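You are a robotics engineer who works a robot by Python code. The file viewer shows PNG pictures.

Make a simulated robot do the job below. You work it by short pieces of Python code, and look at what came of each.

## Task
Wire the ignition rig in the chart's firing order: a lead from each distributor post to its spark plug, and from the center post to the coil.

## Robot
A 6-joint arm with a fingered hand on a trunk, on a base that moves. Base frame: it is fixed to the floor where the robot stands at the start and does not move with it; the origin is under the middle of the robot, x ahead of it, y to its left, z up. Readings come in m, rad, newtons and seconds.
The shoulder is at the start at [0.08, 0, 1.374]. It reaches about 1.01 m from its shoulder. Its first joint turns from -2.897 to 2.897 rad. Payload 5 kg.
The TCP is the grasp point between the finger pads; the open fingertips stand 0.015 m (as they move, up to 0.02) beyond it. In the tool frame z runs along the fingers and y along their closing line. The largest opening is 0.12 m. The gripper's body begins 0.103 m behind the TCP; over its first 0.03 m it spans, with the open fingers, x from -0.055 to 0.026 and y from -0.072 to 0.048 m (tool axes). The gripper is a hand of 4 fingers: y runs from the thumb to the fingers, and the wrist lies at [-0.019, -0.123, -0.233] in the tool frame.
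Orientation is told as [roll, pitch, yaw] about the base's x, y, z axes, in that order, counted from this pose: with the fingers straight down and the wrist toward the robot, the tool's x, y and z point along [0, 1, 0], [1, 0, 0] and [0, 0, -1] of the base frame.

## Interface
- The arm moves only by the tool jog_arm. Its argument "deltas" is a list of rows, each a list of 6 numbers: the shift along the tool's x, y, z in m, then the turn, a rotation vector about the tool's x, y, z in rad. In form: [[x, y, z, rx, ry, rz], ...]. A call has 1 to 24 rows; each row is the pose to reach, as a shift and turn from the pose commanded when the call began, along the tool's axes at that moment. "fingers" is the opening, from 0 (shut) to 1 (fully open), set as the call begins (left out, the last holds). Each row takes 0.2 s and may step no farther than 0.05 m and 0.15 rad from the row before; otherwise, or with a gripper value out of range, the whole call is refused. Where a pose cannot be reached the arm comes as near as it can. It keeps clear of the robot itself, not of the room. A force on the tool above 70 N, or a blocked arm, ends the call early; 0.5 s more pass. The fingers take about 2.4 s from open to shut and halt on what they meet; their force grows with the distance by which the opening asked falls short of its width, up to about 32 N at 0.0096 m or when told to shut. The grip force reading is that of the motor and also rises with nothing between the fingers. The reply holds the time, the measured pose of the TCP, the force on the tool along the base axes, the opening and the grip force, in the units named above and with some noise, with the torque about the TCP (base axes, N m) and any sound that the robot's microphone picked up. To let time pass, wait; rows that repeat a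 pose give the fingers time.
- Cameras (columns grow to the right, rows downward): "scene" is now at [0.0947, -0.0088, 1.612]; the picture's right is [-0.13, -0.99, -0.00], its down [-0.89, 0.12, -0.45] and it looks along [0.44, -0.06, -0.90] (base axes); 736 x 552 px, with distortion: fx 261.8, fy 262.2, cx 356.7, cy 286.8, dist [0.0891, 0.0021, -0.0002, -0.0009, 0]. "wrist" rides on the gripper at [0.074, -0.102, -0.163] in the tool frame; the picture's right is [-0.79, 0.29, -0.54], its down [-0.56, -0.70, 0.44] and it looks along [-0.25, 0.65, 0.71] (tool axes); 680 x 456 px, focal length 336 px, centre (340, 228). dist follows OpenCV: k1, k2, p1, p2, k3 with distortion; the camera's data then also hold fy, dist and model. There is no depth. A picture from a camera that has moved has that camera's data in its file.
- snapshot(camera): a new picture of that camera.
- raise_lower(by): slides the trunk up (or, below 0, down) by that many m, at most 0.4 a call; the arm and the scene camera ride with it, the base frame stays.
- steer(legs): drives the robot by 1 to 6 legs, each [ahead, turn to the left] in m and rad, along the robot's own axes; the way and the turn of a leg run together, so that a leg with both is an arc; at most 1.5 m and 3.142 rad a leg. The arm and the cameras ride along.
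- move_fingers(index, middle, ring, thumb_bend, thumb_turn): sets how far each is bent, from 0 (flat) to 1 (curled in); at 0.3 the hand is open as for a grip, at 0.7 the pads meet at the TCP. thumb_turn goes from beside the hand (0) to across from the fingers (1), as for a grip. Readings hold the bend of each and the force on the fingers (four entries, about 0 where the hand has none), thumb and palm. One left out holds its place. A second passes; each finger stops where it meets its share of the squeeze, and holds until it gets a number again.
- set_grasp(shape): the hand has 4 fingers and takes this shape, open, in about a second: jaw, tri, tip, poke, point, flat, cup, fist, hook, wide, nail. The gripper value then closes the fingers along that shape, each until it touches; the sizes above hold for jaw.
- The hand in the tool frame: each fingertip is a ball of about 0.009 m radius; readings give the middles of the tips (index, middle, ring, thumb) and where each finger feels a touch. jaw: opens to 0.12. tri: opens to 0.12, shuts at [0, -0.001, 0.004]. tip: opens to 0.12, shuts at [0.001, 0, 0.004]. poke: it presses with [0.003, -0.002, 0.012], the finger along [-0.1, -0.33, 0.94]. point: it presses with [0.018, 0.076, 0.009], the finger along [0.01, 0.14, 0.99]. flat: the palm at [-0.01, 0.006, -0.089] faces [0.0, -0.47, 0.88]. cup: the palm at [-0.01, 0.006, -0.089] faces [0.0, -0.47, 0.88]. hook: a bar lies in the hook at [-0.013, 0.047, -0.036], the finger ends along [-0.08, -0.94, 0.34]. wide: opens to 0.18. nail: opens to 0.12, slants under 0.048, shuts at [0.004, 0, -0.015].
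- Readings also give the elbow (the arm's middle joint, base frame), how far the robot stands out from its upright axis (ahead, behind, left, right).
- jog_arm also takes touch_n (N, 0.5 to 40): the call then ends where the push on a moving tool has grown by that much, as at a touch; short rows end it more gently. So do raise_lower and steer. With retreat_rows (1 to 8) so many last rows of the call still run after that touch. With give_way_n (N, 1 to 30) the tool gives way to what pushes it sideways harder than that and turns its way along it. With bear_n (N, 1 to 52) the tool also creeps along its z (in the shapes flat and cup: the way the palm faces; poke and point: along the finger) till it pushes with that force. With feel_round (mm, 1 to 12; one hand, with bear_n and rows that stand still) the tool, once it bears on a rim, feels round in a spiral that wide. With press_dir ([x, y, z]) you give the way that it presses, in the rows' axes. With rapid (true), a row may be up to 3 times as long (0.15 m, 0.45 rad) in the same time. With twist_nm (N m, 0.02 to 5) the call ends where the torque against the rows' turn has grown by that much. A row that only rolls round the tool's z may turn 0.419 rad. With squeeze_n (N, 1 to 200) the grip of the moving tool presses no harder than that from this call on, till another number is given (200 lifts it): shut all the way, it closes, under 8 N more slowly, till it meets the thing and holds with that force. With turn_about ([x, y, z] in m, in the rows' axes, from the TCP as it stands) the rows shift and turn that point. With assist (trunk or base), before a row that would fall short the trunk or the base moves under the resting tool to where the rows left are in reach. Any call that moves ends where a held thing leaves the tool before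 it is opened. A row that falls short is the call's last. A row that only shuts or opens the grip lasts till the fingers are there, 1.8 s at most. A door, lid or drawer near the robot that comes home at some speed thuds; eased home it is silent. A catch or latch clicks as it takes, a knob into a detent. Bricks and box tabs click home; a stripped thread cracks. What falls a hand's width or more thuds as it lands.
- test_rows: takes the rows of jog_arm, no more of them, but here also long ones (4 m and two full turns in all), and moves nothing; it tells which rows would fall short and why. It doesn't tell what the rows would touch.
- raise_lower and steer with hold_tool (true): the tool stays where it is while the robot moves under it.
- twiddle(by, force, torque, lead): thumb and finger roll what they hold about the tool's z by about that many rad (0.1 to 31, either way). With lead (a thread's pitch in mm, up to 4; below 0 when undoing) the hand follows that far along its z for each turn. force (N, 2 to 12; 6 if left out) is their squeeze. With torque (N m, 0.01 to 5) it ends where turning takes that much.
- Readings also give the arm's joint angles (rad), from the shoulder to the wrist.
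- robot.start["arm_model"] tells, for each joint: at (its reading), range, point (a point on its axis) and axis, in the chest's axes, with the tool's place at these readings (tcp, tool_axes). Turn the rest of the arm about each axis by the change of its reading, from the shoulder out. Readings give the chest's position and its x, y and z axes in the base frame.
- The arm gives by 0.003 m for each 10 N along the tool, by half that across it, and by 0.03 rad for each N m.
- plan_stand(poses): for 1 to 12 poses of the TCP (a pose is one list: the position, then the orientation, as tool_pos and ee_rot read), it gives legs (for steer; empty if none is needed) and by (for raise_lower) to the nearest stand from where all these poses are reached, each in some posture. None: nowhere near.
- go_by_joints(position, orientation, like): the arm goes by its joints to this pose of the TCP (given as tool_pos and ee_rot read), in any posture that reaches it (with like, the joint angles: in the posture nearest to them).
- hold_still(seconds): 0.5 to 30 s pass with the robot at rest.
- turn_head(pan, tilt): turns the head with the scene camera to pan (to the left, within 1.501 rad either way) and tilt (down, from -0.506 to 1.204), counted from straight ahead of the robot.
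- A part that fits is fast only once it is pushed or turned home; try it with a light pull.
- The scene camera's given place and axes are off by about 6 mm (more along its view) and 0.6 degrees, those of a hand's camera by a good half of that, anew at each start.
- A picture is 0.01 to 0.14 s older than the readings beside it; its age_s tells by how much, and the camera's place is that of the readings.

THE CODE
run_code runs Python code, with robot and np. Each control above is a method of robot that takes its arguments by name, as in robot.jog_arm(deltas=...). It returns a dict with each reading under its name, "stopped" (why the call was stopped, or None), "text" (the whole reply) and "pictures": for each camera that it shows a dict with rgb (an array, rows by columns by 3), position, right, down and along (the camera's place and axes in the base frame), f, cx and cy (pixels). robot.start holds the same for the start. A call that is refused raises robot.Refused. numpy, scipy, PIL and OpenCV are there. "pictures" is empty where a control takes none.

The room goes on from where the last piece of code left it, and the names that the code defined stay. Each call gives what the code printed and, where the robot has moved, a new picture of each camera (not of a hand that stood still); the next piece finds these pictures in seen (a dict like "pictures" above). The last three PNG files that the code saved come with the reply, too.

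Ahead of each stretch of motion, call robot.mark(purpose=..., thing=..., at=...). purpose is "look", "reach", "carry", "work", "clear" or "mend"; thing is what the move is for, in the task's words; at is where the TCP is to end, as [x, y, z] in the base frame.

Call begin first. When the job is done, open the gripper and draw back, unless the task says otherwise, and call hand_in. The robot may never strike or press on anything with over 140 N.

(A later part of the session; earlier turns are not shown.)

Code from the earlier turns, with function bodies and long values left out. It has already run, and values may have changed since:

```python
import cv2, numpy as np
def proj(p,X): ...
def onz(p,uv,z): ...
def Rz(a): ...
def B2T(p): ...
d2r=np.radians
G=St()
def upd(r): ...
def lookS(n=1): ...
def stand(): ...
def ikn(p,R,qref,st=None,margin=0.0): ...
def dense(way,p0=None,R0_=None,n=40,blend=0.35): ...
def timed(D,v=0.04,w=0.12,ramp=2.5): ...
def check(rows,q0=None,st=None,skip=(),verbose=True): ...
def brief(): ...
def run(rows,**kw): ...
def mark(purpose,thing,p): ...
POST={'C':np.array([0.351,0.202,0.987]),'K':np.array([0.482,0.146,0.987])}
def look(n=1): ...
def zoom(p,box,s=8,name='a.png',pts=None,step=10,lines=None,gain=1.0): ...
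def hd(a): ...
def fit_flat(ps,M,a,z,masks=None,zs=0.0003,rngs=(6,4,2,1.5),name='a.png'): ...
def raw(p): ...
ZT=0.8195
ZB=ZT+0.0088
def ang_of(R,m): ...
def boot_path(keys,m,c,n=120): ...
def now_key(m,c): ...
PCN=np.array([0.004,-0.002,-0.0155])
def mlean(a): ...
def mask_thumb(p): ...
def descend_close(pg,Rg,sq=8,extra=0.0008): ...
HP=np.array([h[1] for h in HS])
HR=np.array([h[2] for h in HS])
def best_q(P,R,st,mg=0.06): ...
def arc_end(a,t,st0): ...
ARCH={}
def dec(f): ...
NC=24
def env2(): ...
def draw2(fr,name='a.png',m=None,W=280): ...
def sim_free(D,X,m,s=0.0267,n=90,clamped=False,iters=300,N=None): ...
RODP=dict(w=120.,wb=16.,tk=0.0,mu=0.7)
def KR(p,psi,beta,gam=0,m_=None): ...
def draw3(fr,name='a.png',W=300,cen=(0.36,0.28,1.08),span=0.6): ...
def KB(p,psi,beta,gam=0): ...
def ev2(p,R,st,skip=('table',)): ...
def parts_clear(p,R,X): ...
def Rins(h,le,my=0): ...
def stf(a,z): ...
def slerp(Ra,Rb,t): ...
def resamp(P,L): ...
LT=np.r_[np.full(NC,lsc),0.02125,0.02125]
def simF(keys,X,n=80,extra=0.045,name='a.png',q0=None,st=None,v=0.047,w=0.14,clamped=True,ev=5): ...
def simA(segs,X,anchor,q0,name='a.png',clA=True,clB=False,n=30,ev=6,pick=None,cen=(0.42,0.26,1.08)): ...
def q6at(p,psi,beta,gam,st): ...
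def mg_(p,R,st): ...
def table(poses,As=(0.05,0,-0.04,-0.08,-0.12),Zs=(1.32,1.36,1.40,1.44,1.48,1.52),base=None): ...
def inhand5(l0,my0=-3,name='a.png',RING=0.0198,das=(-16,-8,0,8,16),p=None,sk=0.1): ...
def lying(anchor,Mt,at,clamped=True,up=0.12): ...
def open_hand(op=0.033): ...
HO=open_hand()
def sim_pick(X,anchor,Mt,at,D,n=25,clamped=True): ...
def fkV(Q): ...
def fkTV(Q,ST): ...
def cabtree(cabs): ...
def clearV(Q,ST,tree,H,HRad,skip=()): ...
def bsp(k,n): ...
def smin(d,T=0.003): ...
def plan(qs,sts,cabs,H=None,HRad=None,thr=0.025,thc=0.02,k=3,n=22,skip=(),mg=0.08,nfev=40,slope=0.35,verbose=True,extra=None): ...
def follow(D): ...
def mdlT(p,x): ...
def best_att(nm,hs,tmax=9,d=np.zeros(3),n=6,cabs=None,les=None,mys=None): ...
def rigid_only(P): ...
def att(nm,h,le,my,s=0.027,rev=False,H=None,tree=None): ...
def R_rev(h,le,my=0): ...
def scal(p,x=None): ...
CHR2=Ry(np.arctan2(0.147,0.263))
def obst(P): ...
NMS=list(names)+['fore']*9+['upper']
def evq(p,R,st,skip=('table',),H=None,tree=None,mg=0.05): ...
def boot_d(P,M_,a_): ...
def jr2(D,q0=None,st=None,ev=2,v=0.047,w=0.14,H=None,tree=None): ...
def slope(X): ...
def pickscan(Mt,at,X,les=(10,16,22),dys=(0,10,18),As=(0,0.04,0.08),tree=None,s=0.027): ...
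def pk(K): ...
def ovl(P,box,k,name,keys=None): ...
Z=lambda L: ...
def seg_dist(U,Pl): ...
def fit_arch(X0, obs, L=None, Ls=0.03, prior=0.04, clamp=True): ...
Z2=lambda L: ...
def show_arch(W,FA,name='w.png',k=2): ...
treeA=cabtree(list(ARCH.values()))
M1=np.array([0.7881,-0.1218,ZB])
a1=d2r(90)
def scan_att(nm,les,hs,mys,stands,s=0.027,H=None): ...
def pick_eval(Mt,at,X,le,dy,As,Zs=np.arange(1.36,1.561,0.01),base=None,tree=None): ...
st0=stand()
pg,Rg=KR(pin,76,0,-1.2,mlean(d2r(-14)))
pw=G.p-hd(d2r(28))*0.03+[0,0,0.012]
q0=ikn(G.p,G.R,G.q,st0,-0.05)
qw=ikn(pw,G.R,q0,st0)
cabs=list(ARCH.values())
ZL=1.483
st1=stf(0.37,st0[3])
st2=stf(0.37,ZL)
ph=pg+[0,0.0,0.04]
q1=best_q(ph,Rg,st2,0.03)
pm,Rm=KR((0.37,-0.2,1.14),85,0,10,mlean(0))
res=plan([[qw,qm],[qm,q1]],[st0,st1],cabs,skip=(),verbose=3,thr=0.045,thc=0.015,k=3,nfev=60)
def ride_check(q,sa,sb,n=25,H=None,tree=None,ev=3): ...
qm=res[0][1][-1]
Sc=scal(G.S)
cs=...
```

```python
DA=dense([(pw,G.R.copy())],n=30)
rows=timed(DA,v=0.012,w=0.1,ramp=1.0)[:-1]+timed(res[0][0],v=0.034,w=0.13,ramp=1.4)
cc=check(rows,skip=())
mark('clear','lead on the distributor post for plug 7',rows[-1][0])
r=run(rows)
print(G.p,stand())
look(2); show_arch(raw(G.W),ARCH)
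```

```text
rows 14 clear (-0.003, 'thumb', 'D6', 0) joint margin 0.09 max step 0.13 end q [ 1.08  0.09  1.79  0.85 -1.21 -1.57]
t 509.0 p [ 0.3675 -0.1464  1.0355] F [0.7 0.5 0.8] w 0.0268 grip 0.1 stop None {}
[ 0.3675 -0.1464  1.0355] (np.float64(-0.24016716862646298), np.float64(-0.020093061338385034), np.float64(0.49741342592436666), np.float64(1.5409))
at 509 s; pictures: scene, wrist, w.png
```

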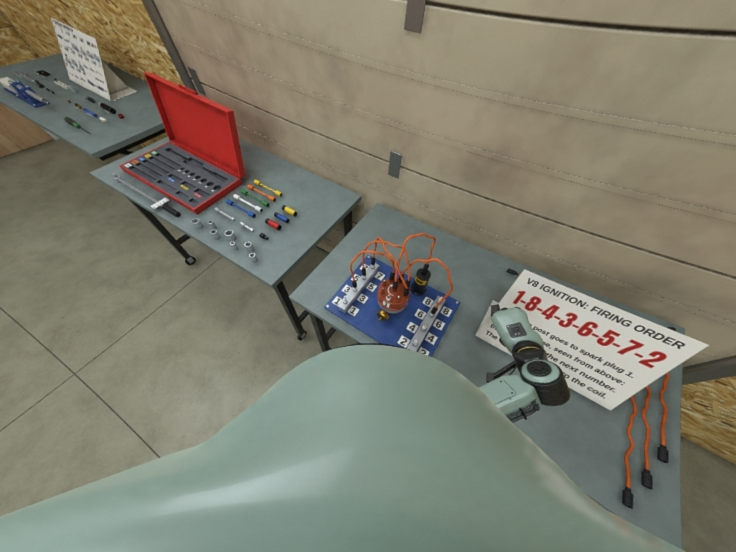

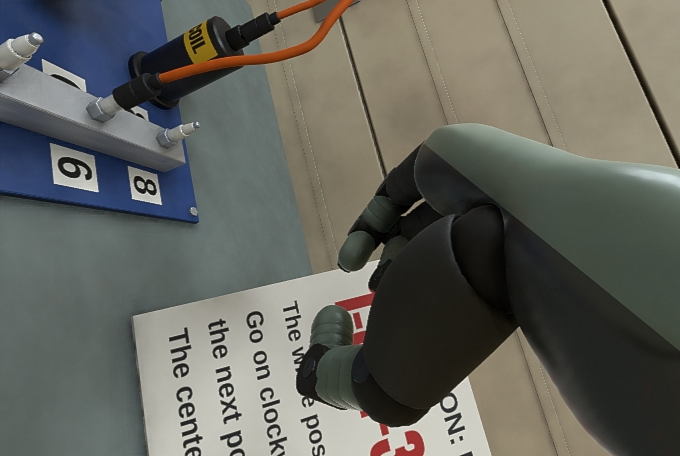

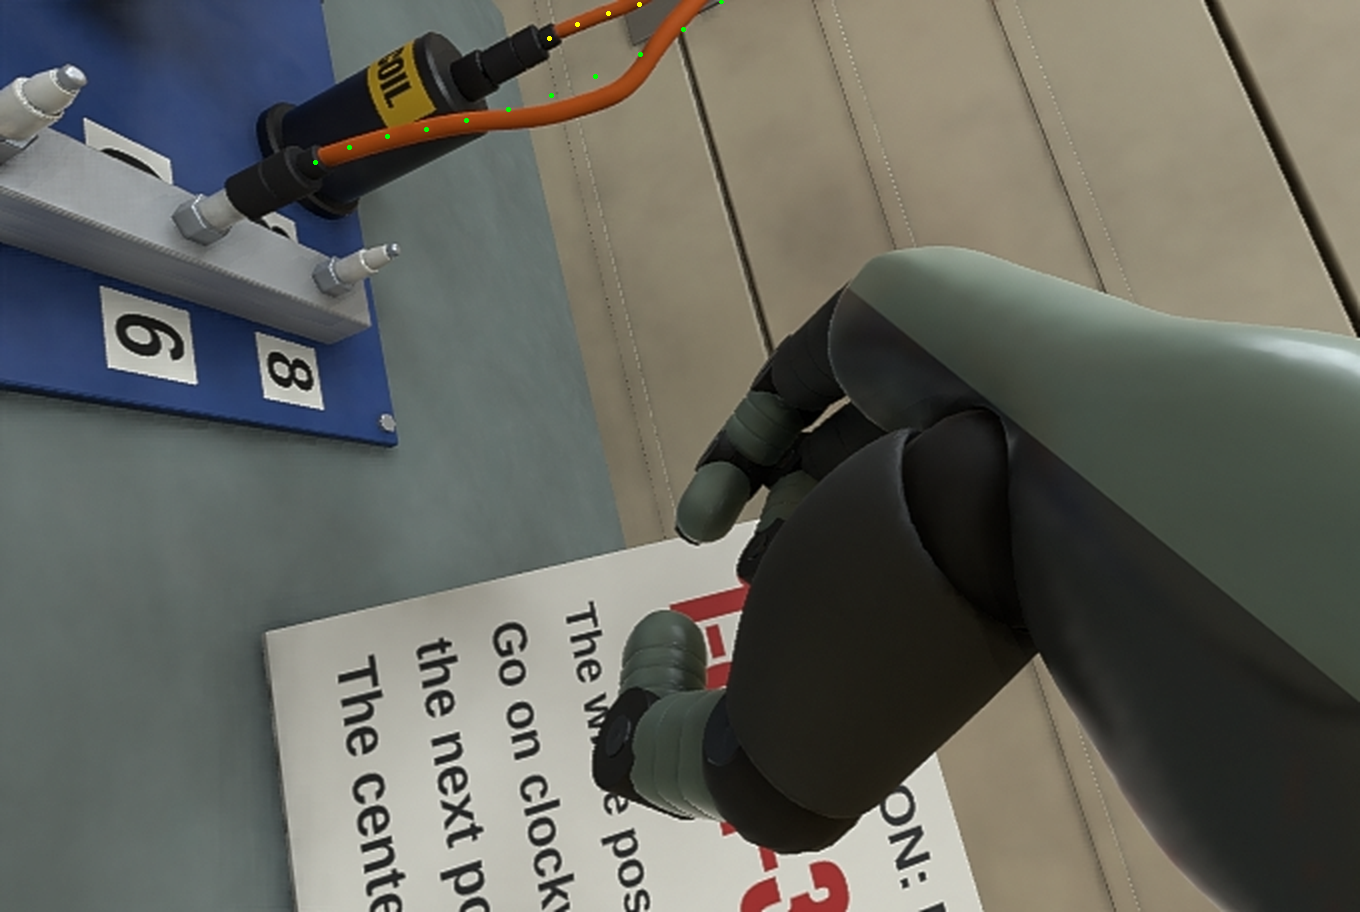

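```python
print(G.p+G.R@np.array([-0.019,-0.123,-0.233]), B2T(G.r['elbow']))
ride_check(G.q,stand(),stf(0.37,stand()[3]),ev=6)
lookS(4); S_B=scal(G.S); zoom(G.S,(330,210,490,370),7,'s.png')
```

```text
[ 0.1741 -0.2093  1.2023] [-0.1066 -0.0224  1.1384]
0 [ 0.368 -0.148  1.035] r 135 idx c 120 idx
6 [ 0.449 -0.103  1.035] r 75 idx c 83 idx
12 [ 0.53  -0.059  1.035] r 44 thumb c 91 palm
18 [ 0.612 -0.015  1.035] r 67 thumb c 39 cam
24 [0.693 0.029 1.035] r 92 flange c 16 fore
min 0.044 0.016
at 509 s; pictures: s.png
```

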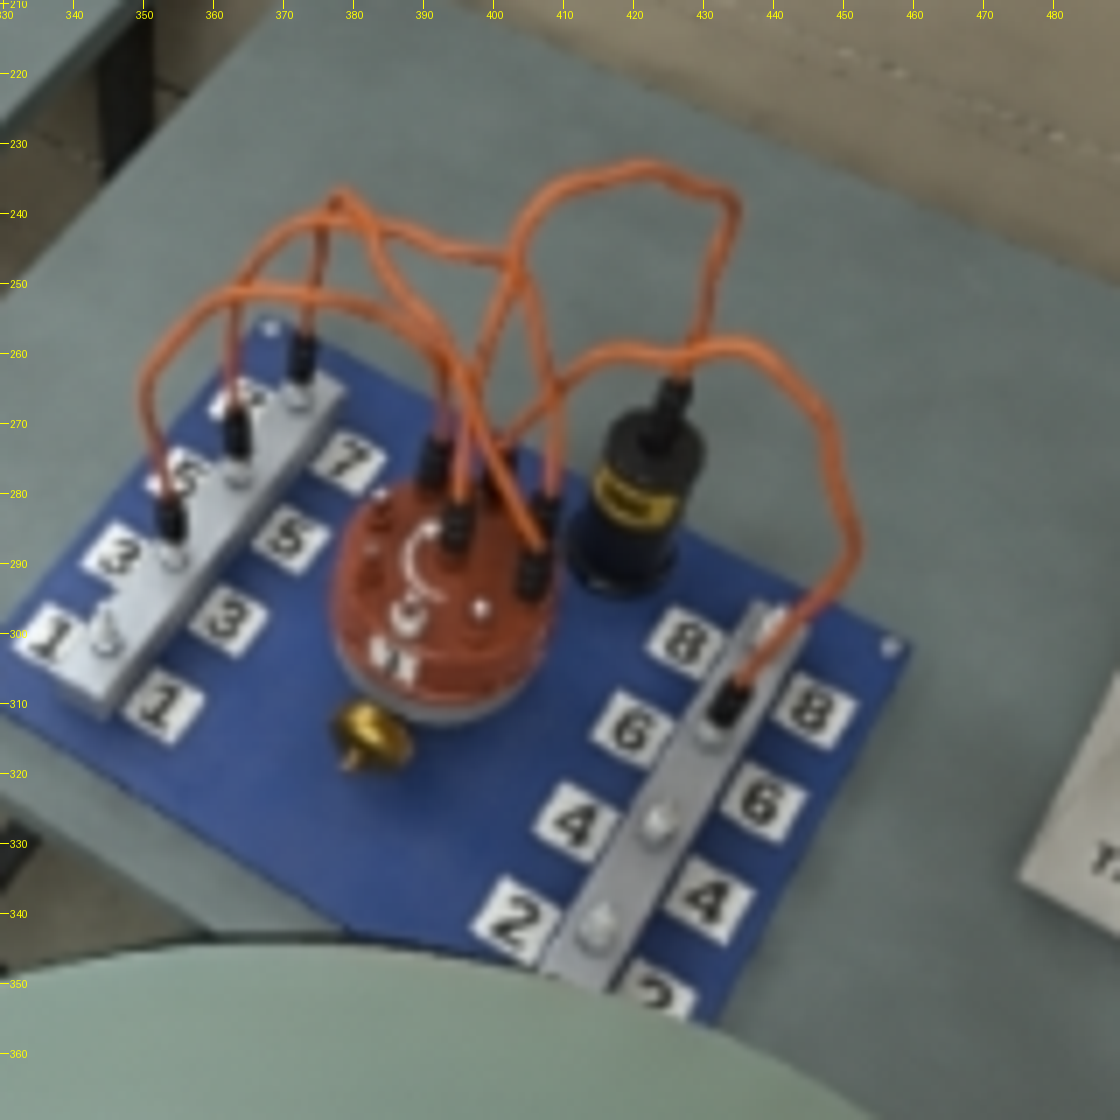

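```python
mark('reach','lead for spark plug 4',pg)
r=upd(robot.steer(legs=[[0.368,0]])); brief(); print(stand())
look(2)
```

```text
t 511.9 p [0.6922 0.0295 1.0341] F [-0.4  0.1  0.2] w 0.0268 grip 0.0 stop None {}
(np.float64(0.08557937085587099), np.float64(0.1573202189291424), np.float64(0.4961339491012148), np.float64(1.541))
at 512 s; pictures: scene, wrist
```

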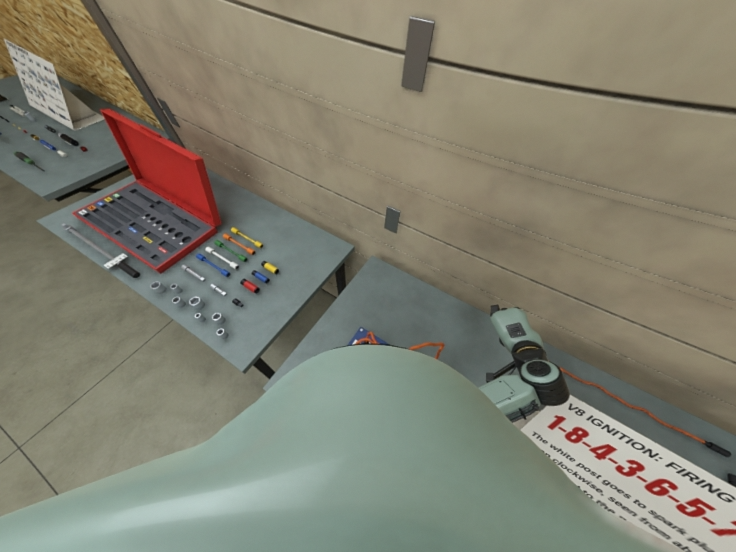

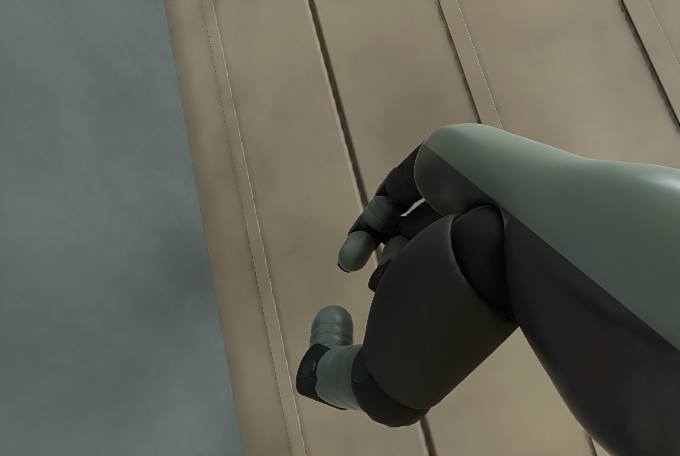

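```python
st1=stand()
q1=best_q(ph+[0,0,st1[3]-ZL],Rg,st1,0.03)
res=plan([[ikn(G.p,G.R,G.q,st1),q1]],[st1],cabs,skip=(),verbose=0,thr=0.05,thc=0.012,k=3,nfev=60)
D=follow(res[0][0])
cc=jr2(D,v=0.03,w=0.12,H=HO,ev=3)
rows=timed(D,v=0.03,w=0.12,ramp=1.8)
r=run(rows,fingers=0.26)
look(2)
M2,a2=fit_flat([raw(G.W)],M1,a1,ZB,masks=[mask_thumb(G.W)],zs=0.0002,name='a.png')
print(stand())
```

```text
rows 12 clear (0.038, 'idx', 'wall', 11) joint margin 0.40 max step 0.16 end q [ 1.    0.62  0.81 -0.06 -0.77 -0.31]
0 [0.685 0.027 1.044] [ 1.09  0.1   1.76  0.83 -1.2  -1.55] r 88 flange c 15 fore
3 [ 0.718 -0.036  1.024] [ 1.08  0.24  1.6   0.63 -1.13 -1.26] r 60 flange c 12 fore
6 [ 0.753 -0.096  0.989] [ 1.06  0.39  1.33  0.36 -1.01 -0.9 ] r 54 flange c 12 fore
9 [ 0.782 -0.138  0.941] [ 1.01  0.56  0.95  0.04 -0.83 -0.46] r 41 idx c 28 fore
11 [ 0.788 -0.148  0.928] [ 1.    0.62  0.81 -0.06 -0.77 -0.31] r 34 idx c 41 fore
min: rigid 34 cable 12
t 514.7 p [ 0.7858 -0.156   0.9134] F [-0.1 -0.1  0.3] w 0.0311 grip 0.1 stop None {}
boot [ 0.7868 -0.124   1.5664  0.8286] deg 89.8 sd [0.0002 0.0002 0.0054 0.0004] (46, 0.37)
(np.float64(0.08427623923183743), np.float64(0.15607448702763083), np.float64(0.4961339491012148), np.float64(1.542))
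at 515 s; pictures: scene, wrist, a.png
```

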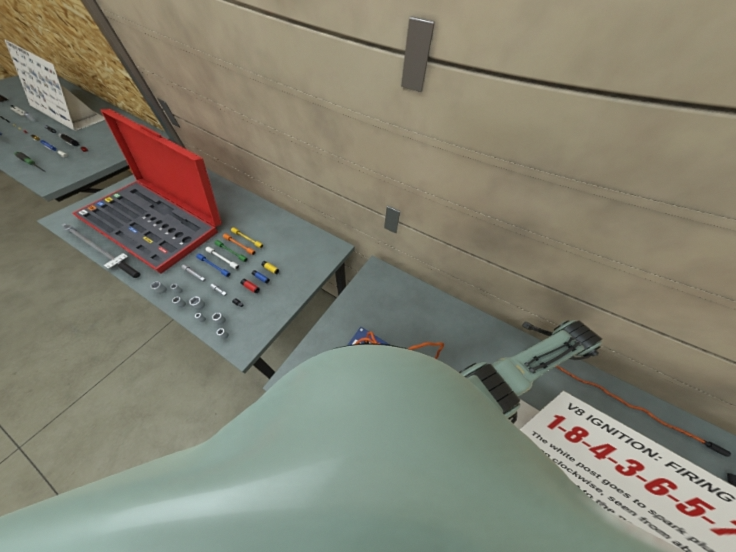

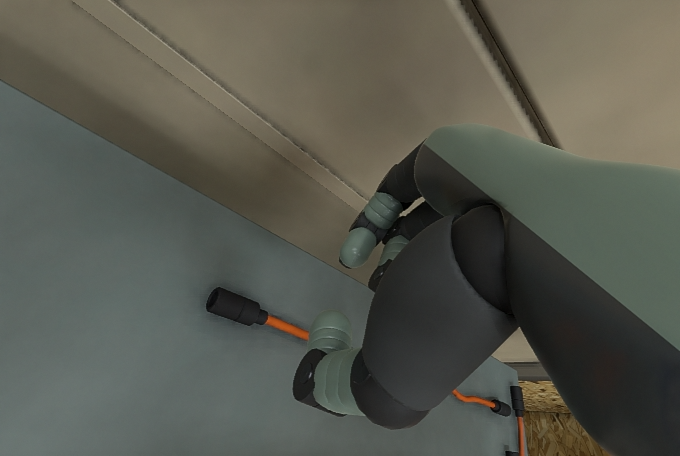

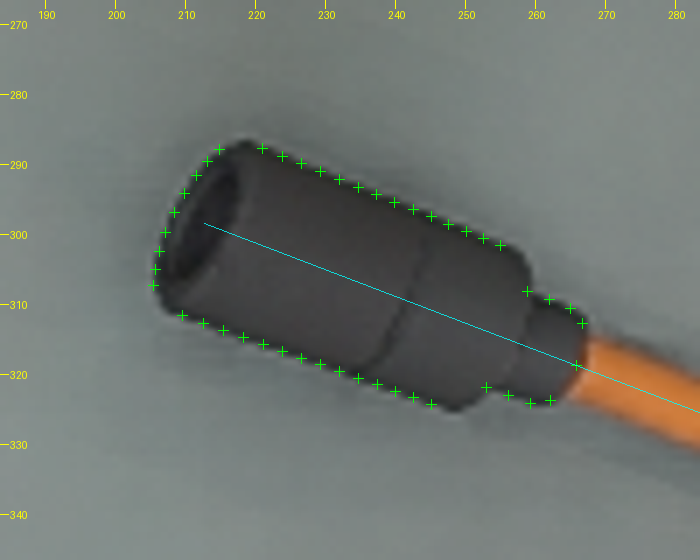

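```python
M1,a1=M2,a2
r=upd(robot.raise_lower(by=float(ZL-stand()[3]))); brief(); print(stand())
look(2)
M2,a2=fit_flat([raw(G.W)],M1,a1,ZB,masks=[mask_thumb(G.W)],zs=0.0002,name='a.png')
pin=M2-0.027*hd(a2); pin[2]=0.83
pg,Rg=KR(pin,76.5,0,-1.2,mlean(d2r(-13)))
print(pg-G.p,evq(pg,Rg,stand()))
```

```text
t 516.0 p [ 0.7865 -0.1553  0.8563] F [ 0.5  0.2 -0.7] w 0.0311 grip 0.0 stop None {}
(np.float64(0.08366887485053454), np.float64(0.1561077812962749), np.float64(0.4961339491012148), np.float64(1.4833))
boot [ 0.7866 -0.1227  1.5709  0.8298] deg 90.0 sd [0.0003 0.0004 0.0044 0.0007] (45, 0.41)
[ 0.001  -0.0004 -0.0402] (array([ 1.0025,  0.7016,  0.5363, -0.0299, -0.5795, -0.3298]), 0.0241698575286085, 'fore', 0.010834182243030583, 'fore')
at 516 s; pictures: scene, wrist, a.png
```

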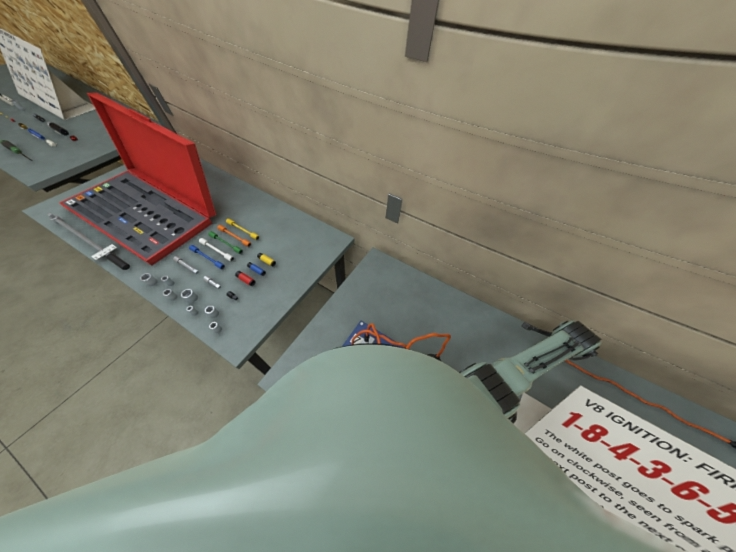

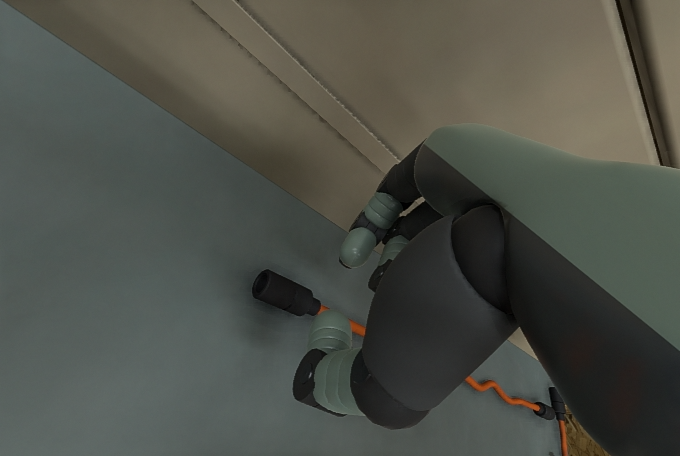

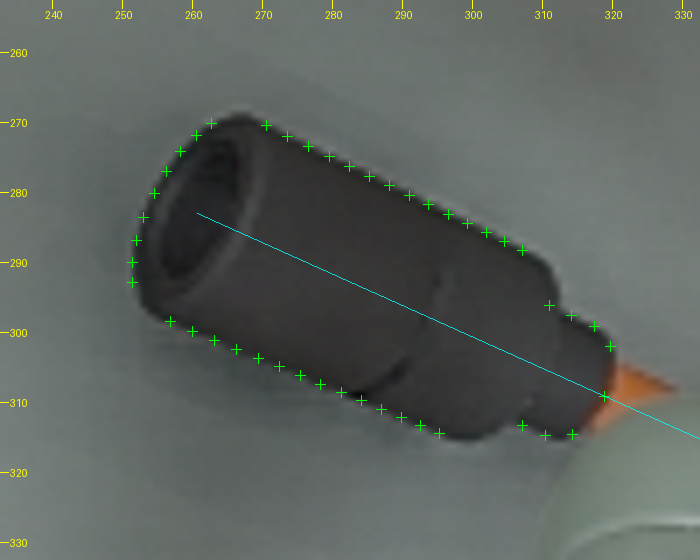

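```python
ok=descend_close(pg,Rg,sq=6)
look(2); G.ih[2]=0.027
inhand5(-13,-8)
```

```text
t 519.0 p [ 0.7879 -0.1555  0.8164] F [1.  0.6 1.8] w 0.0308 grip 0.1 stop stopped in row 13: the force on the tool changed by as much as was asked; the commanded pose now lies on the row's line, as far along as the tool got {'touch': [[0.0077, 0.02, -0.005], None, None, None]}
tips over table [0.0104 0.0122] [1.5, 0.0, 0.1, 0.0, 0.0, 0.1]
t 521.4 p [ 0.7876 -0.1559  0.8166] F [-0.7 -0.7  0.8] w 0.0117 grip 5.6 stop None {'touch': [[0.0038, 0.0065, -0.0148], None, None, [0.0042, -0.0111, -0.017]]}
ff [5.5, 0.0, 0.1, 0.0, 4.9, 0.0] tips over table [0.0108 0.0135]
in hand: lean -16.3 m_y -13.6 s 0.0292 off -0.0003 y -0.0000 r 0.0087 ring 0.0198 n 32 1 M [ 0.0312 -0.0112 -0.0246] [(-23.2, [-16.0, -14.0]), (-23.2, [-16.0, -14.0]), (-23.2, [-16.0, -14.0]), (-23.2, [-16.0, -14.0]), (-23.2, [-16.0, -14.0]), (-23.0, [-16.0, -14.0])]
at 521 s; pictures: scene, wrist, a.png
```

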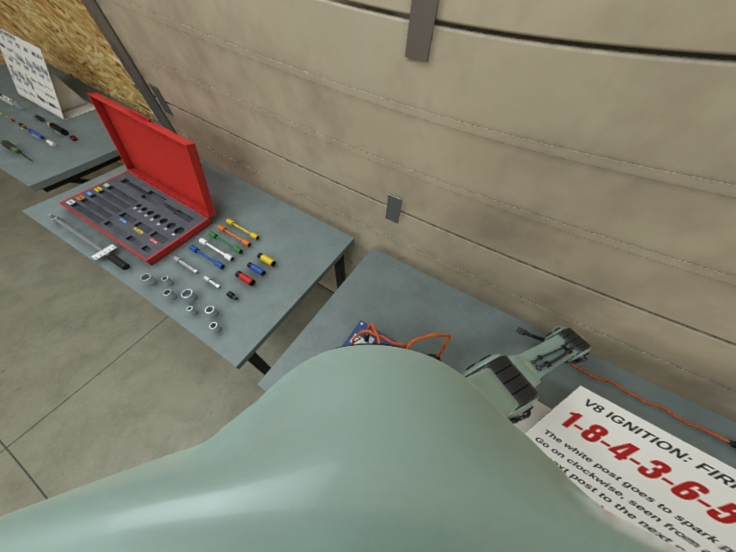

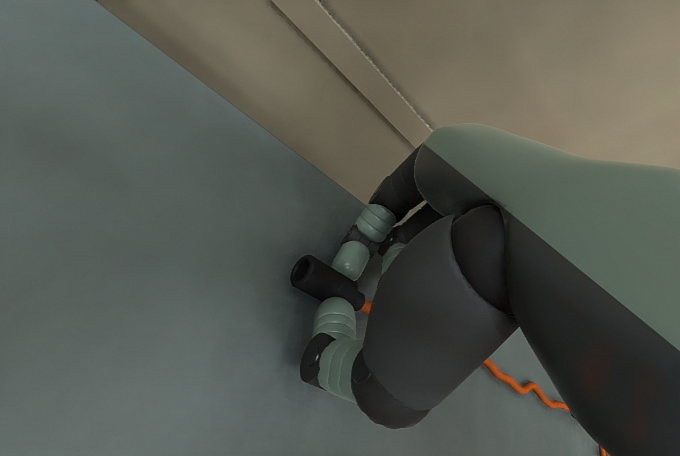

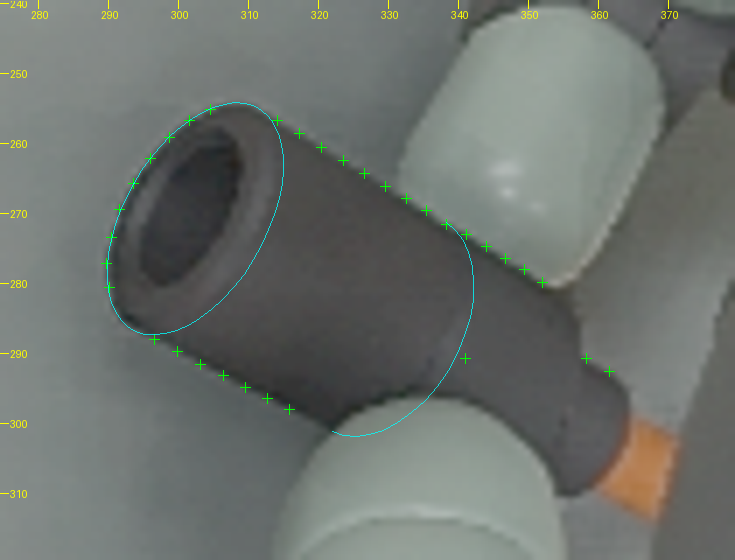

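```python
m0=mlean(0); c=PCN.copy()
k0=now_key(m0,c); print(np.round(k0[0],4),np.degrees(k0[1:]))
z0=k0[0][2]+0.0004
KD=[k0,KB((0.787,-0.095,z0),80,3,-1.2),KB((0.783,-0.03,z0),85,-11,-1.2),KB((0.778,0.04,z0-0.0006),88,-29,-1.2)]
D=boot_path(KD,m0,c,n=200)
cc=jr2(D,v=0.02,w=0.075,H=HP,ev=2)
```

```text
[ 0.7873 -0.1507  0.8322] [76.4403 13.293  -1.0975]
rows 14 clear (0.021, 'fore', 'chart', 0) joint margin 0.48 max step 0.08 end q [ 1.    0.65  0.51  0.87 -0.93 -0.76]
0 [ 0.787 -0.147  0.832] [ 1.    0.69  0.57 -0.02 -0.6  -0.33] r 25 fore c 7 fore
2 [ 0.787 -0.119  0.833] [ 1.    0.64  0.66  0.11 -0.67 -0.4 ] r 27 fore c -7 fore
4 [ 0.787 -0.084  0.833] [ 0.99  0.61  0.72  0.27 -0.75 -0.49] r 29 fore c -15 fore
6 [ 0.784 -0.049  0.833] [ 1.    0.6   0.73  0.44 -0.82 -0.57] r 29 fore c -20 fore
8 [ 0.782 -0.016  0.833] [ 1.    0.6   0.7   0.59 -0.87 -0.64] r 30 fore c -20 fore
10 [0.78  0.015 0.832] [ 1.    0.62  0.63  0.74 -0.91 -0.7 ] r 31 fore c -15 fore
12 [0.778 0.038 0.832] [ 1.    0.65  0.53  0.86 -0.93 -0.76] r 32 fore c -6 fore
13 [0.778 0.04  0.832] [ 1.    0.65  0.51  0.87 -0.93 -0.76] r 32 fore c -5 fore
min: rigid 25 cable -21
at 521 s; pictures: none, as the robot has not moved
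```

```python
KD[-1]=KB((0.775,0.04,z0-0.0006),88,-28,-1.2)
D=boot_path(KD,m0,c,n=200)
rows=timed(D,v=0.02,w=0.075,ramp=2)
mark('carry','lead for spark plug 4, slid out from behind the chart',rows[-1][0])
r=run(rows)
print(r['finger forces'],(G.p+G.tips[[0,3]]@G.R.T)[:,2]-ZT)
look(2); inhand5(15,-8)
```

```text
t 524.4 p [0.7759 0.0455 0.815 ] F [-0.4 -1.3  0.3] w 0.0089 grip 5.8 stop None {'touch': [[0.0052, 0.0069, -0.014], None, None, [0.0046, -0.0103, -0.0152]]}
[4.5, 0.0, 0.0, 0.0, 4.4, 0.1] [0.0108 0.0124]
in hand: lean 24.6 m_y -6.7 s 0.0268 off -0.0000 y 0.0001 r 0.0088 ring 0.0196 n 30 8 M [ 0.028  -0.0065 -0.0051] [(-26.4, [25.0, -7.0]), (-26.3, [25.0, -7.0]), (-26.2, [25.0, -7.0]), (-26.2, [25.0, -7.0]), (-26.2, [25.0, -7.0]), (-26.2, [25.0, -7.0])]
at 524 s; pictures: scene, wrist, a.png
```

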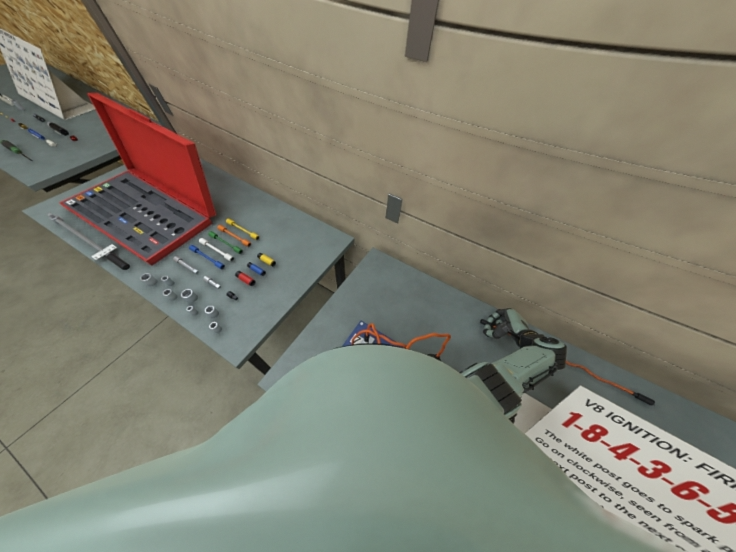

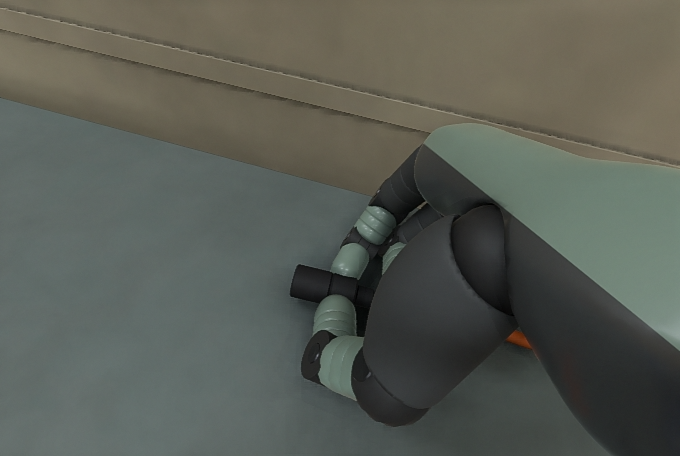

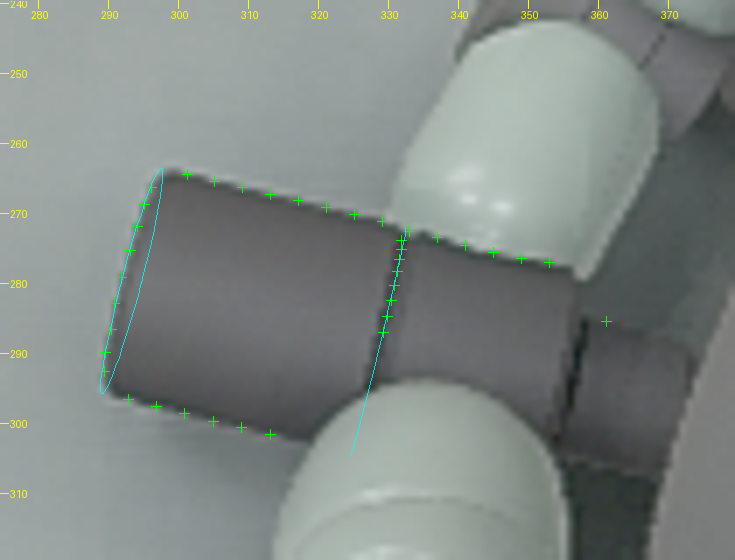

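```python
r=run([(G.p-[0,0,0.0018],G.R),(G.p-[0,0,0.0028],G.R)]+[(G.p-[0,0,0.0028],G.R)]*2,fingers=0.0,squeeze_n=30)
print(r['finger forces'],(G.p+G.tips[[0,3]]@G.R.T)[:,2]-ZT)
look(2); inhand5(25,-7)
lookS(2); S_=scal(G.S)
zoom(G.S,(540,330,700,440),6,'s.png')
```

```text
t 525.3 p [0.7756 0.0455 0.8146] F [ 0.3 -0.2  3.7] w 0.0068 grip 30.0 stop None {'touch': [[0.0078, 0.0064, -0.0102], None, None, [0.0065, -0.0102, -0.0103]]}
[25.3, 0.0, 0.0, 0.0, 27.2, 0.0] [0.0104 0.0124]
in hand: lean 23.6 m_y -5.7 s 0.0269 off -0.0010 y 0.0001 r 0.0089 ring 0.0194 n 30 8 M [ 0.0289 -0.0059 -0.0064] [(-23.8, [24.0, -6.0]), (-23.8, [24.0, -6.0]), (-23.8, [24.0, -6.0]), (-23.8, [24.0, -6.0]), (-23.8, [24.0, -6.0]), (-23.8, [24.0, -6.0])]
at 525 s; pictures: scene, wrist, a.png, s.png
```

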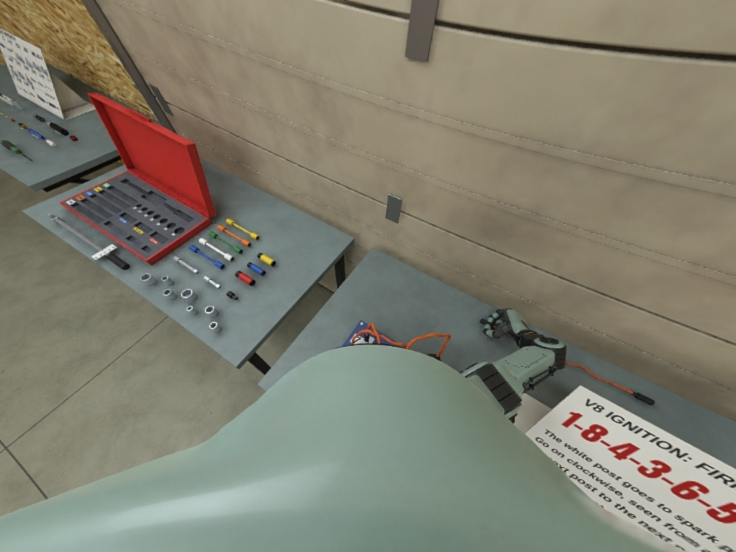

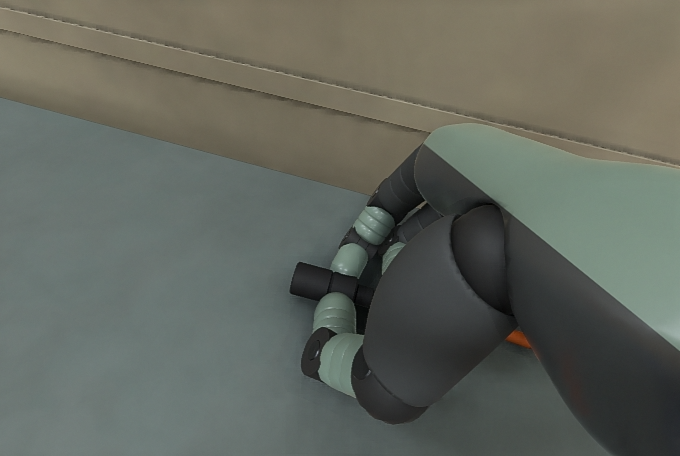

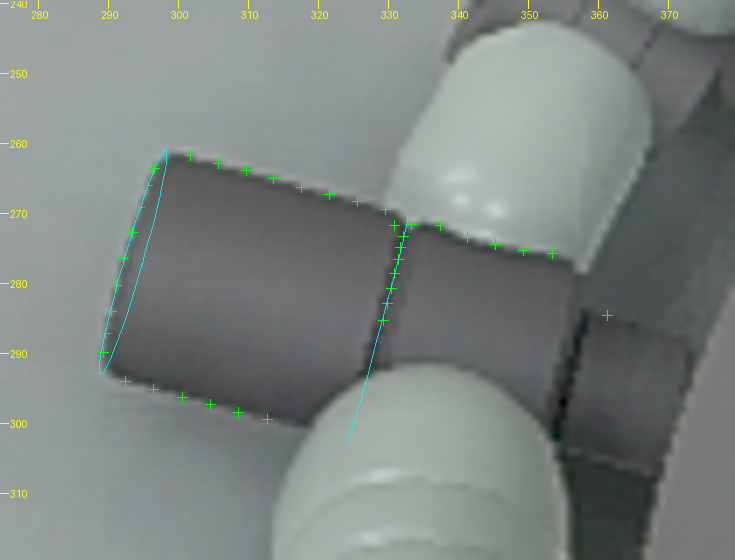

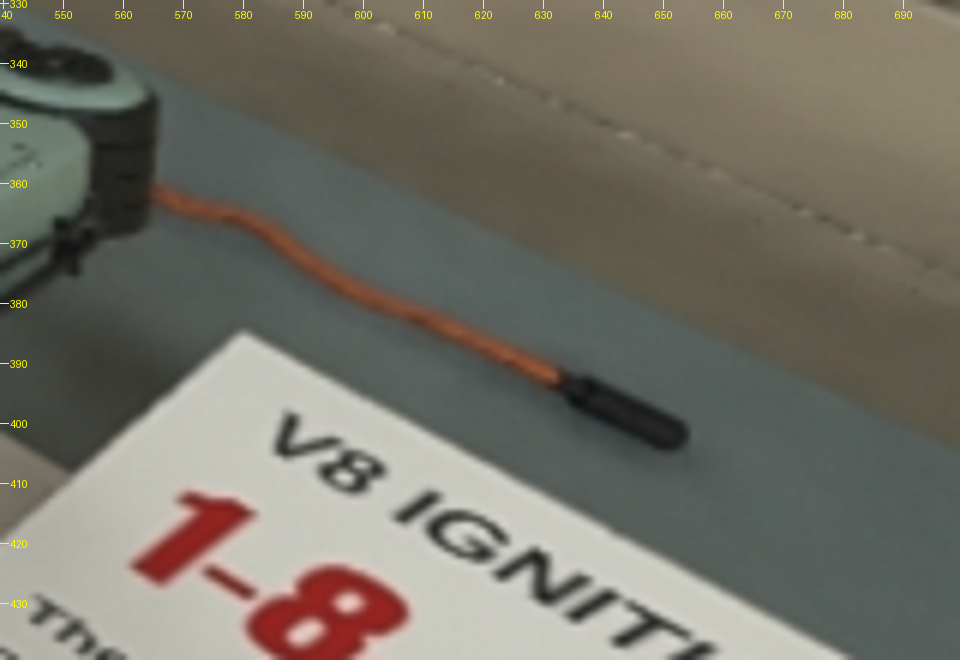

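```python
tn=onz(S_,(633,392.5),ZB-0.002); tm=onz(S_,(652.5,402.5),ZB); print(tn,tm)
m=mlean(d2r(21)); c=PCN.copy()
neck=G.p+G.R@(G.bM-G.bm*0.0425); print(neck,np.linalg.norm(neck-tn))
X0=resamp([neck,(neck[0]+0.003,neck[1]-0.06,ZT+0.0035),(tn[0],tn[1],ZT+0.005)],LT)
print(dec(env2)); print(dec(draw2)[:900]); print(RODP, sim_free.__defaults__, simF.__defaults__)
```

```text
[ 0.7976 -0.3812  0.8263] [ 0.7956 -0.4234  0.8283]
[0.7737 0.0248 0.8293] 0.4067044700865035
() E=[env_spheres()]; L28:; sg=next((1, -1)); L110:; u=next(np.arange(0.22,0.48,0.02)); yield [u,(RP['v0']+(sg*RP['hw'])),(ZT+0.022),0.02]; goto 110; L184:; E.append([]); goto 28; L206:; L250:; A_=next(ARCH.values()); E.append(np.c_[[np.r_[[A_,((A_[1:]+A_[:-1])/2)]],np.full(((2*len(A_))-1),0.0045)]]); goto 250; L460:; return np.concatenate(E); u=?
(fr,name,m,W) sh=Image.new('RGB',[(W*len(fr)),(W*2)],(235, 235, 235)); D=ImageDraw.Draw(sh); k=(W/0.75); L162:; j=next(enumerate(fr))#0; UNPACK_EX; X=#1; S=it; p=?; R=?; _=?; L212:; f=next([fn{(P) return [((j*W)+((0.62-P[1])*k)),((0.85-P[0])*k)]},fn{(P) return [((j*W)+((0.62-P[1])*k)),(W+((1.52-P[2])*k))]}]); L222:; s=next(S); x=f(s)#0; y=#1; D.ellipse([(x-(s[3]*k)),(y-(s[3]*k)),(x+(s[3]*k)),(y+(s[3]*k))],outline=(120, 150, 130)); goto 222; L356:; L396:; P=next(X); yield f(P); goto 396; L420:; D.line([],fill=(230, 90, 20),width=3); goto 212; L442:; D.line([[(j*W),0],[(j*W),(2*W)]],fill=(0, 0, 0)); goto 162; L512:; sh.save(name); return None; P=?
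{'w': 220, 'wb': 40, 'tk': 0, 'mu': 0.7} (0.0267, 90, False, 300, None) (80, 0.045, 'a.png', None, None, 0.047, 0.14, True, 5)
at 525 s; pictures: none, as the robot has not moved
```

```python
def draw4(fr,name,W=300,cen=(0.55,0.0,1.05),span=0.8):
    draw3(fr,name,W=W,cen=cen,span=span)
def simS(segs,X,n=100,ev=6,name='a.png',cen=(0.55,0.0,1.05),span=0.8,iters=500,m_=None):
    D=sum(segs,[])
    o_=sim_free(D,X,m if m_ is None else m_,n=n,iters=iters,clamped=True)
    for o in o_[::ev]+[o_[-1]]:
        Xc=o[0]; d=Xc[-1]-Xc[NC]; ob_=obst(Xc[2:]); ob_.pop('table')
        k=min(ob_,key=lambda k:ob_[k].min())
        ca=treeA.query(Xc)[0].min()-0.007
        pc=parts_clear(o[2],o[3],Xc[2:])
        print((o[2]+o[3]@PCN).round(3),'tail',Xc[NC].round(3),'boot hd %.0f slope %.0f'%(np.degrees(np.arctan2(d[1],d[0])),np.degrees(np.arcsin(np.clip(-d[2]/0.0426,-1,1)))),'mom %.2g'%o[4],k,round(ob_[k].min(),3),'loops %.3f'%ca,'hand %.3f %s'%tuple(pc))
    if name: draw4([o_[i] for i in (n//5,2*n//5,3*n//5,4*n//5,n-1)],name,cen=cen,span=span)
    return o_
def lin(P,off,n=30): return [(P[0]+np.array(off)*t,P[1]) for t in np.linspace(0,1,n)]
def carry4(K_top,DR,K_mid,h=5,le=20,up=0.075,dn=0.095,sim=True):
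    sA=stand(); sA2=list(sA); sA2[3]+=up
    S1=lin((G.p,G.R),(0,0,up))
    k0=now_key(m,c); k0=(k0[0]+[0,0,up],)+tuple(k0[1:])
    S2=boot_path([k0]+K_top,m,c,n=150)
    sB=list(arc_end(DR[0],DR[1],sA))+[sA2[3]]
    # ride about the base centre (0.08 behind the shoulder)
    def ctr(s): return np.array([s[0],s[1]])-0.08*hd(s[2])[:2]
    cA=[*ctr(sA),sA[2]]
    S3=[]; SS=[]
    for t in np.linspace(0,1,40):
        x,y,hh=arc_end(DR[0]*t,DR[1]*t,cA); Q=Rz(hh-sA[2])
        S3.append((np.array([x,y,0])+Q@(S2[-1][0]-[cA[0],cA[1],0]),Q@S2[-1][1])); SS.append([x+0.08*np.cos(hh),y+0.08*np.sin(hh),hh,sA2[3]])
    sB=SS[-1]
    k3=(S3[-1][0]+S3[-1][1]@c,)+tuple(ang_of(S3[-1][1],m))
    Rf=Rins(h,le,0); kf=list(ang_of(Rf,m))
    if abs(np.degrees(kf[1]))>85: kf=[d2r(175+h),d2r(90+21-le),d2r(5)]
    S4=boot_path([k3]+K_mid+[(POST['P4']+[0,0,0.05+dn],)+tuple(kf)],m,c,n=150)
    S5=lin(S4[-1],(0,0,-dn-0.043))
    sC=list(sB); sC[3]-=dn
    print('lift'); cc=jr2(S2,q0=G.q,st=sA2,H=HP,ev=4)
    print('ride',np.round(sB,3),np.round(k3[0],3),np.degrees(k3[1:]).round(0))
    p_,R_,dr,dc=clearV(np.tile(cc['q'],(40,1)),np.array(SS),treeA,HP,HR,()); print('  min',dr.min().round(3),dc.min().round(3))
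    print('down'); c2=jr2(S4,q0=cc['q'],st=sB,H=HP,ev=4)
    print(' seated',ev2(*S5[-1],sC,('P4',)))
    o_=simS([S1,S2,S3,S4,S5],X0) if sim else None
    return S2,S4,o_
out=carry4([KB((0.785,0.075,1.04),100,-8,2),KB((0.79,0.11,1.205),122,0,8)],(-0.43,0),[KB((0.345,-0.04,1.16),155,40,8)])
```

```text
lift
rows 10 clear (0.026, 'ring', 'wall', 8) joint margin 0.30 max step 0.15 end q [ 0.91  0.7   1.31  0.84 -1.7  -0.62]
0 [0.774 0.043 0.912] [ 1.    0.61  0.61  0.83 -0.97 -0.71] r 29 fore c 48 fore
4 [0.785 0.078 1.054] [ 0.96  0.56  1.1   0.78 -1.37 -0.54] r 40 ring c 45 fore
8 [0.79  0.109 1.198] [ 0.91  0.69  1.3   0.84 -1.69 -0.61] r 26 ring c 75 fore
9 [0.79  0.11  1.205] [ 0.91  0.7   1.31  0.84 -1.7  -0.62] r 26 ring c 79 fore
min: rigid 26 cable 39
ride [-0.295 -0.049  0.496  1.558] [ 0.412 -0.095  1.205] [122.  -0.   8.]
  min 0.026 0.079
down
rows 16 clear (0.084, 'idx', 'D6', 15) joint margin 0.16 max step 0.22 end q [ 0.71 -0.06  1.75  1.17 -1.04 -2.62]
0 [ 0.409 -0.093  1.205] [ 0.9   0.7   1.32  0.84 -1.71 -0.64] r 159 ring c 160 idx
4 [ 0.369 -0.066  1.184] [ 0.84  0.56  1.58  0.76 -1.79 -1.01] r 193 ring c 118 idx
8 [ 0.336 -0.026  1.146] [ 0.78  0.31  1.84  0.75 -1.64 -1.5 ] r 192 idx c 79 idx
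12 [0.313 0.026 1.086] [ 0.74  0.02  1.87  0.94 -1.23 -2.19] r 116 idx c 60 idx
15 [0.307 0.051 1.053] [ 0.71 -0.06  1.75  1.17 -1.04 -2.62] r 84 idx c 60 thumb
min: rigid 84 cable 59
 seated q2 -0.06 q3 1.62 q6 -1.00 q7 -2.76 c (0.016, 'palm', 'P2') ar [0.062, 0.178, 0.127, 0.138, 0.098]
[0.774 0.041 0.829] tail [ 0.767 -0.388  0.825] boot hd -36 slope -7 mom 0.0011 wall 0.084 loops 0.358 hand 0.007 ring
[0.774 0.041 0.901] tail [ 0.776 -0.378  0.825] boot hd -69 slope -7 mom -0.0048 wall 0.094 loops 0.329 hand 0.011 ring
[0.78  0.058 0.97 ] tail [ 0.782 -0.344  0.825] boot hd -91 slope -7 mom -0.0057 wall 0.1 loops 0.315 hand 0.012 ring
[0.785 0.075 1.041] tail [ 0.788 -0.292  0.828] boot hd -97 slope -1 mom -0.0065 wall 0.086 loops 0.304 hand 0.013 ring
[0.788 0.091 1.109] tail [ 0.802 -0.217  0.828] boot hd -101 slope -0 mom -0.0077 wall 0.069 loops 0.302 hand 0.014 ring
[0.79  0.105 1.181] tail [ 0.842 -0.115  0.847] boot hd -108 slope 27 mom -0.0091 wall 0.041 loops 0.312 hand 0.016 ring
[0.742 0.084 1.205] tail [ 0.841 -0.076  0.859] boot hd -74 slope 46 mom -0.0086 wall 0.036 loops 0.280 hand 0.016 ring
[0.683 0.052 1.205] tail [ 0.815 -0.098  0.862] boot hd -9 slope 52 mom -0.0096 wall 0.044 loops 0.243 hand 0.016 ring
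[0.615 0.016 1.205] tail [ 0.754 -0.116  0.86 ] boot hd 15 slope 47 mom -0.0096 wall 0.103 loops 0.217 hand 0.016 ring
[ 0.557 -0.016  1.205] tail [ 0.696 -0.141  0.858] boot hd 22 slope 45 mom -0.0096 chart 0.066 loops 0.201 hand 0.016 ring
[ 0.489 -0.053  1.205] tail [ 0.631 -0.173  0.858] boot hd 26 slope 45 mom -0.0097 chart 0.002 loops 0.177 hand 0.016 ring
[ 0.431 -0.084  1.205] tail [ 0.571 -0.204  0.858] boot hd 26 slope 44 mom -0.0096 chart -0.003 loops 0.179 hand 0.016 ring
[ 0.373 -0.07   1.187] tail [ 0.533 -0.199  0.87 ] boot hd -15 slope 77 mom -0.0093 foot -0.0 loops 0.152 hand 0.018 ring
[ 0.334 -0.022  1.142] tail [ 0.525 -0.104  0.872] boot hd -109 slope 82 mom -0.0065 foot 0.014 loops 0.098 hand 0.020 ring
[0.314 0.024 1.087] tail [ 0.527 -0.028  0.871] boot hd -127 slope 83 mom -0.0023 board 0.013 loops 0.049 hand 0.020 ring
[0.308 0.051 1.02 ] tail [ 0.545 -0.04   0.865] boot hd 156 slope 58 mom 0.00019 board 0.012 loops 0.015 hand 0.018 ring
[0.308 0.051 0.949] tail [ 0.559 -0.056  0.828] boot hd 143 slope -0 mom 0.00086 board 0.012 loops 0.007 hand 0.017 ring
[0.308 0.051 0.915] tail [ 0.563 -0.053  0.825] boot hd 156 slope -7 mom 0.002 board 0.016 loops 0.007 hand 0.015 ring
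at 525 s; pictures: a.png
```

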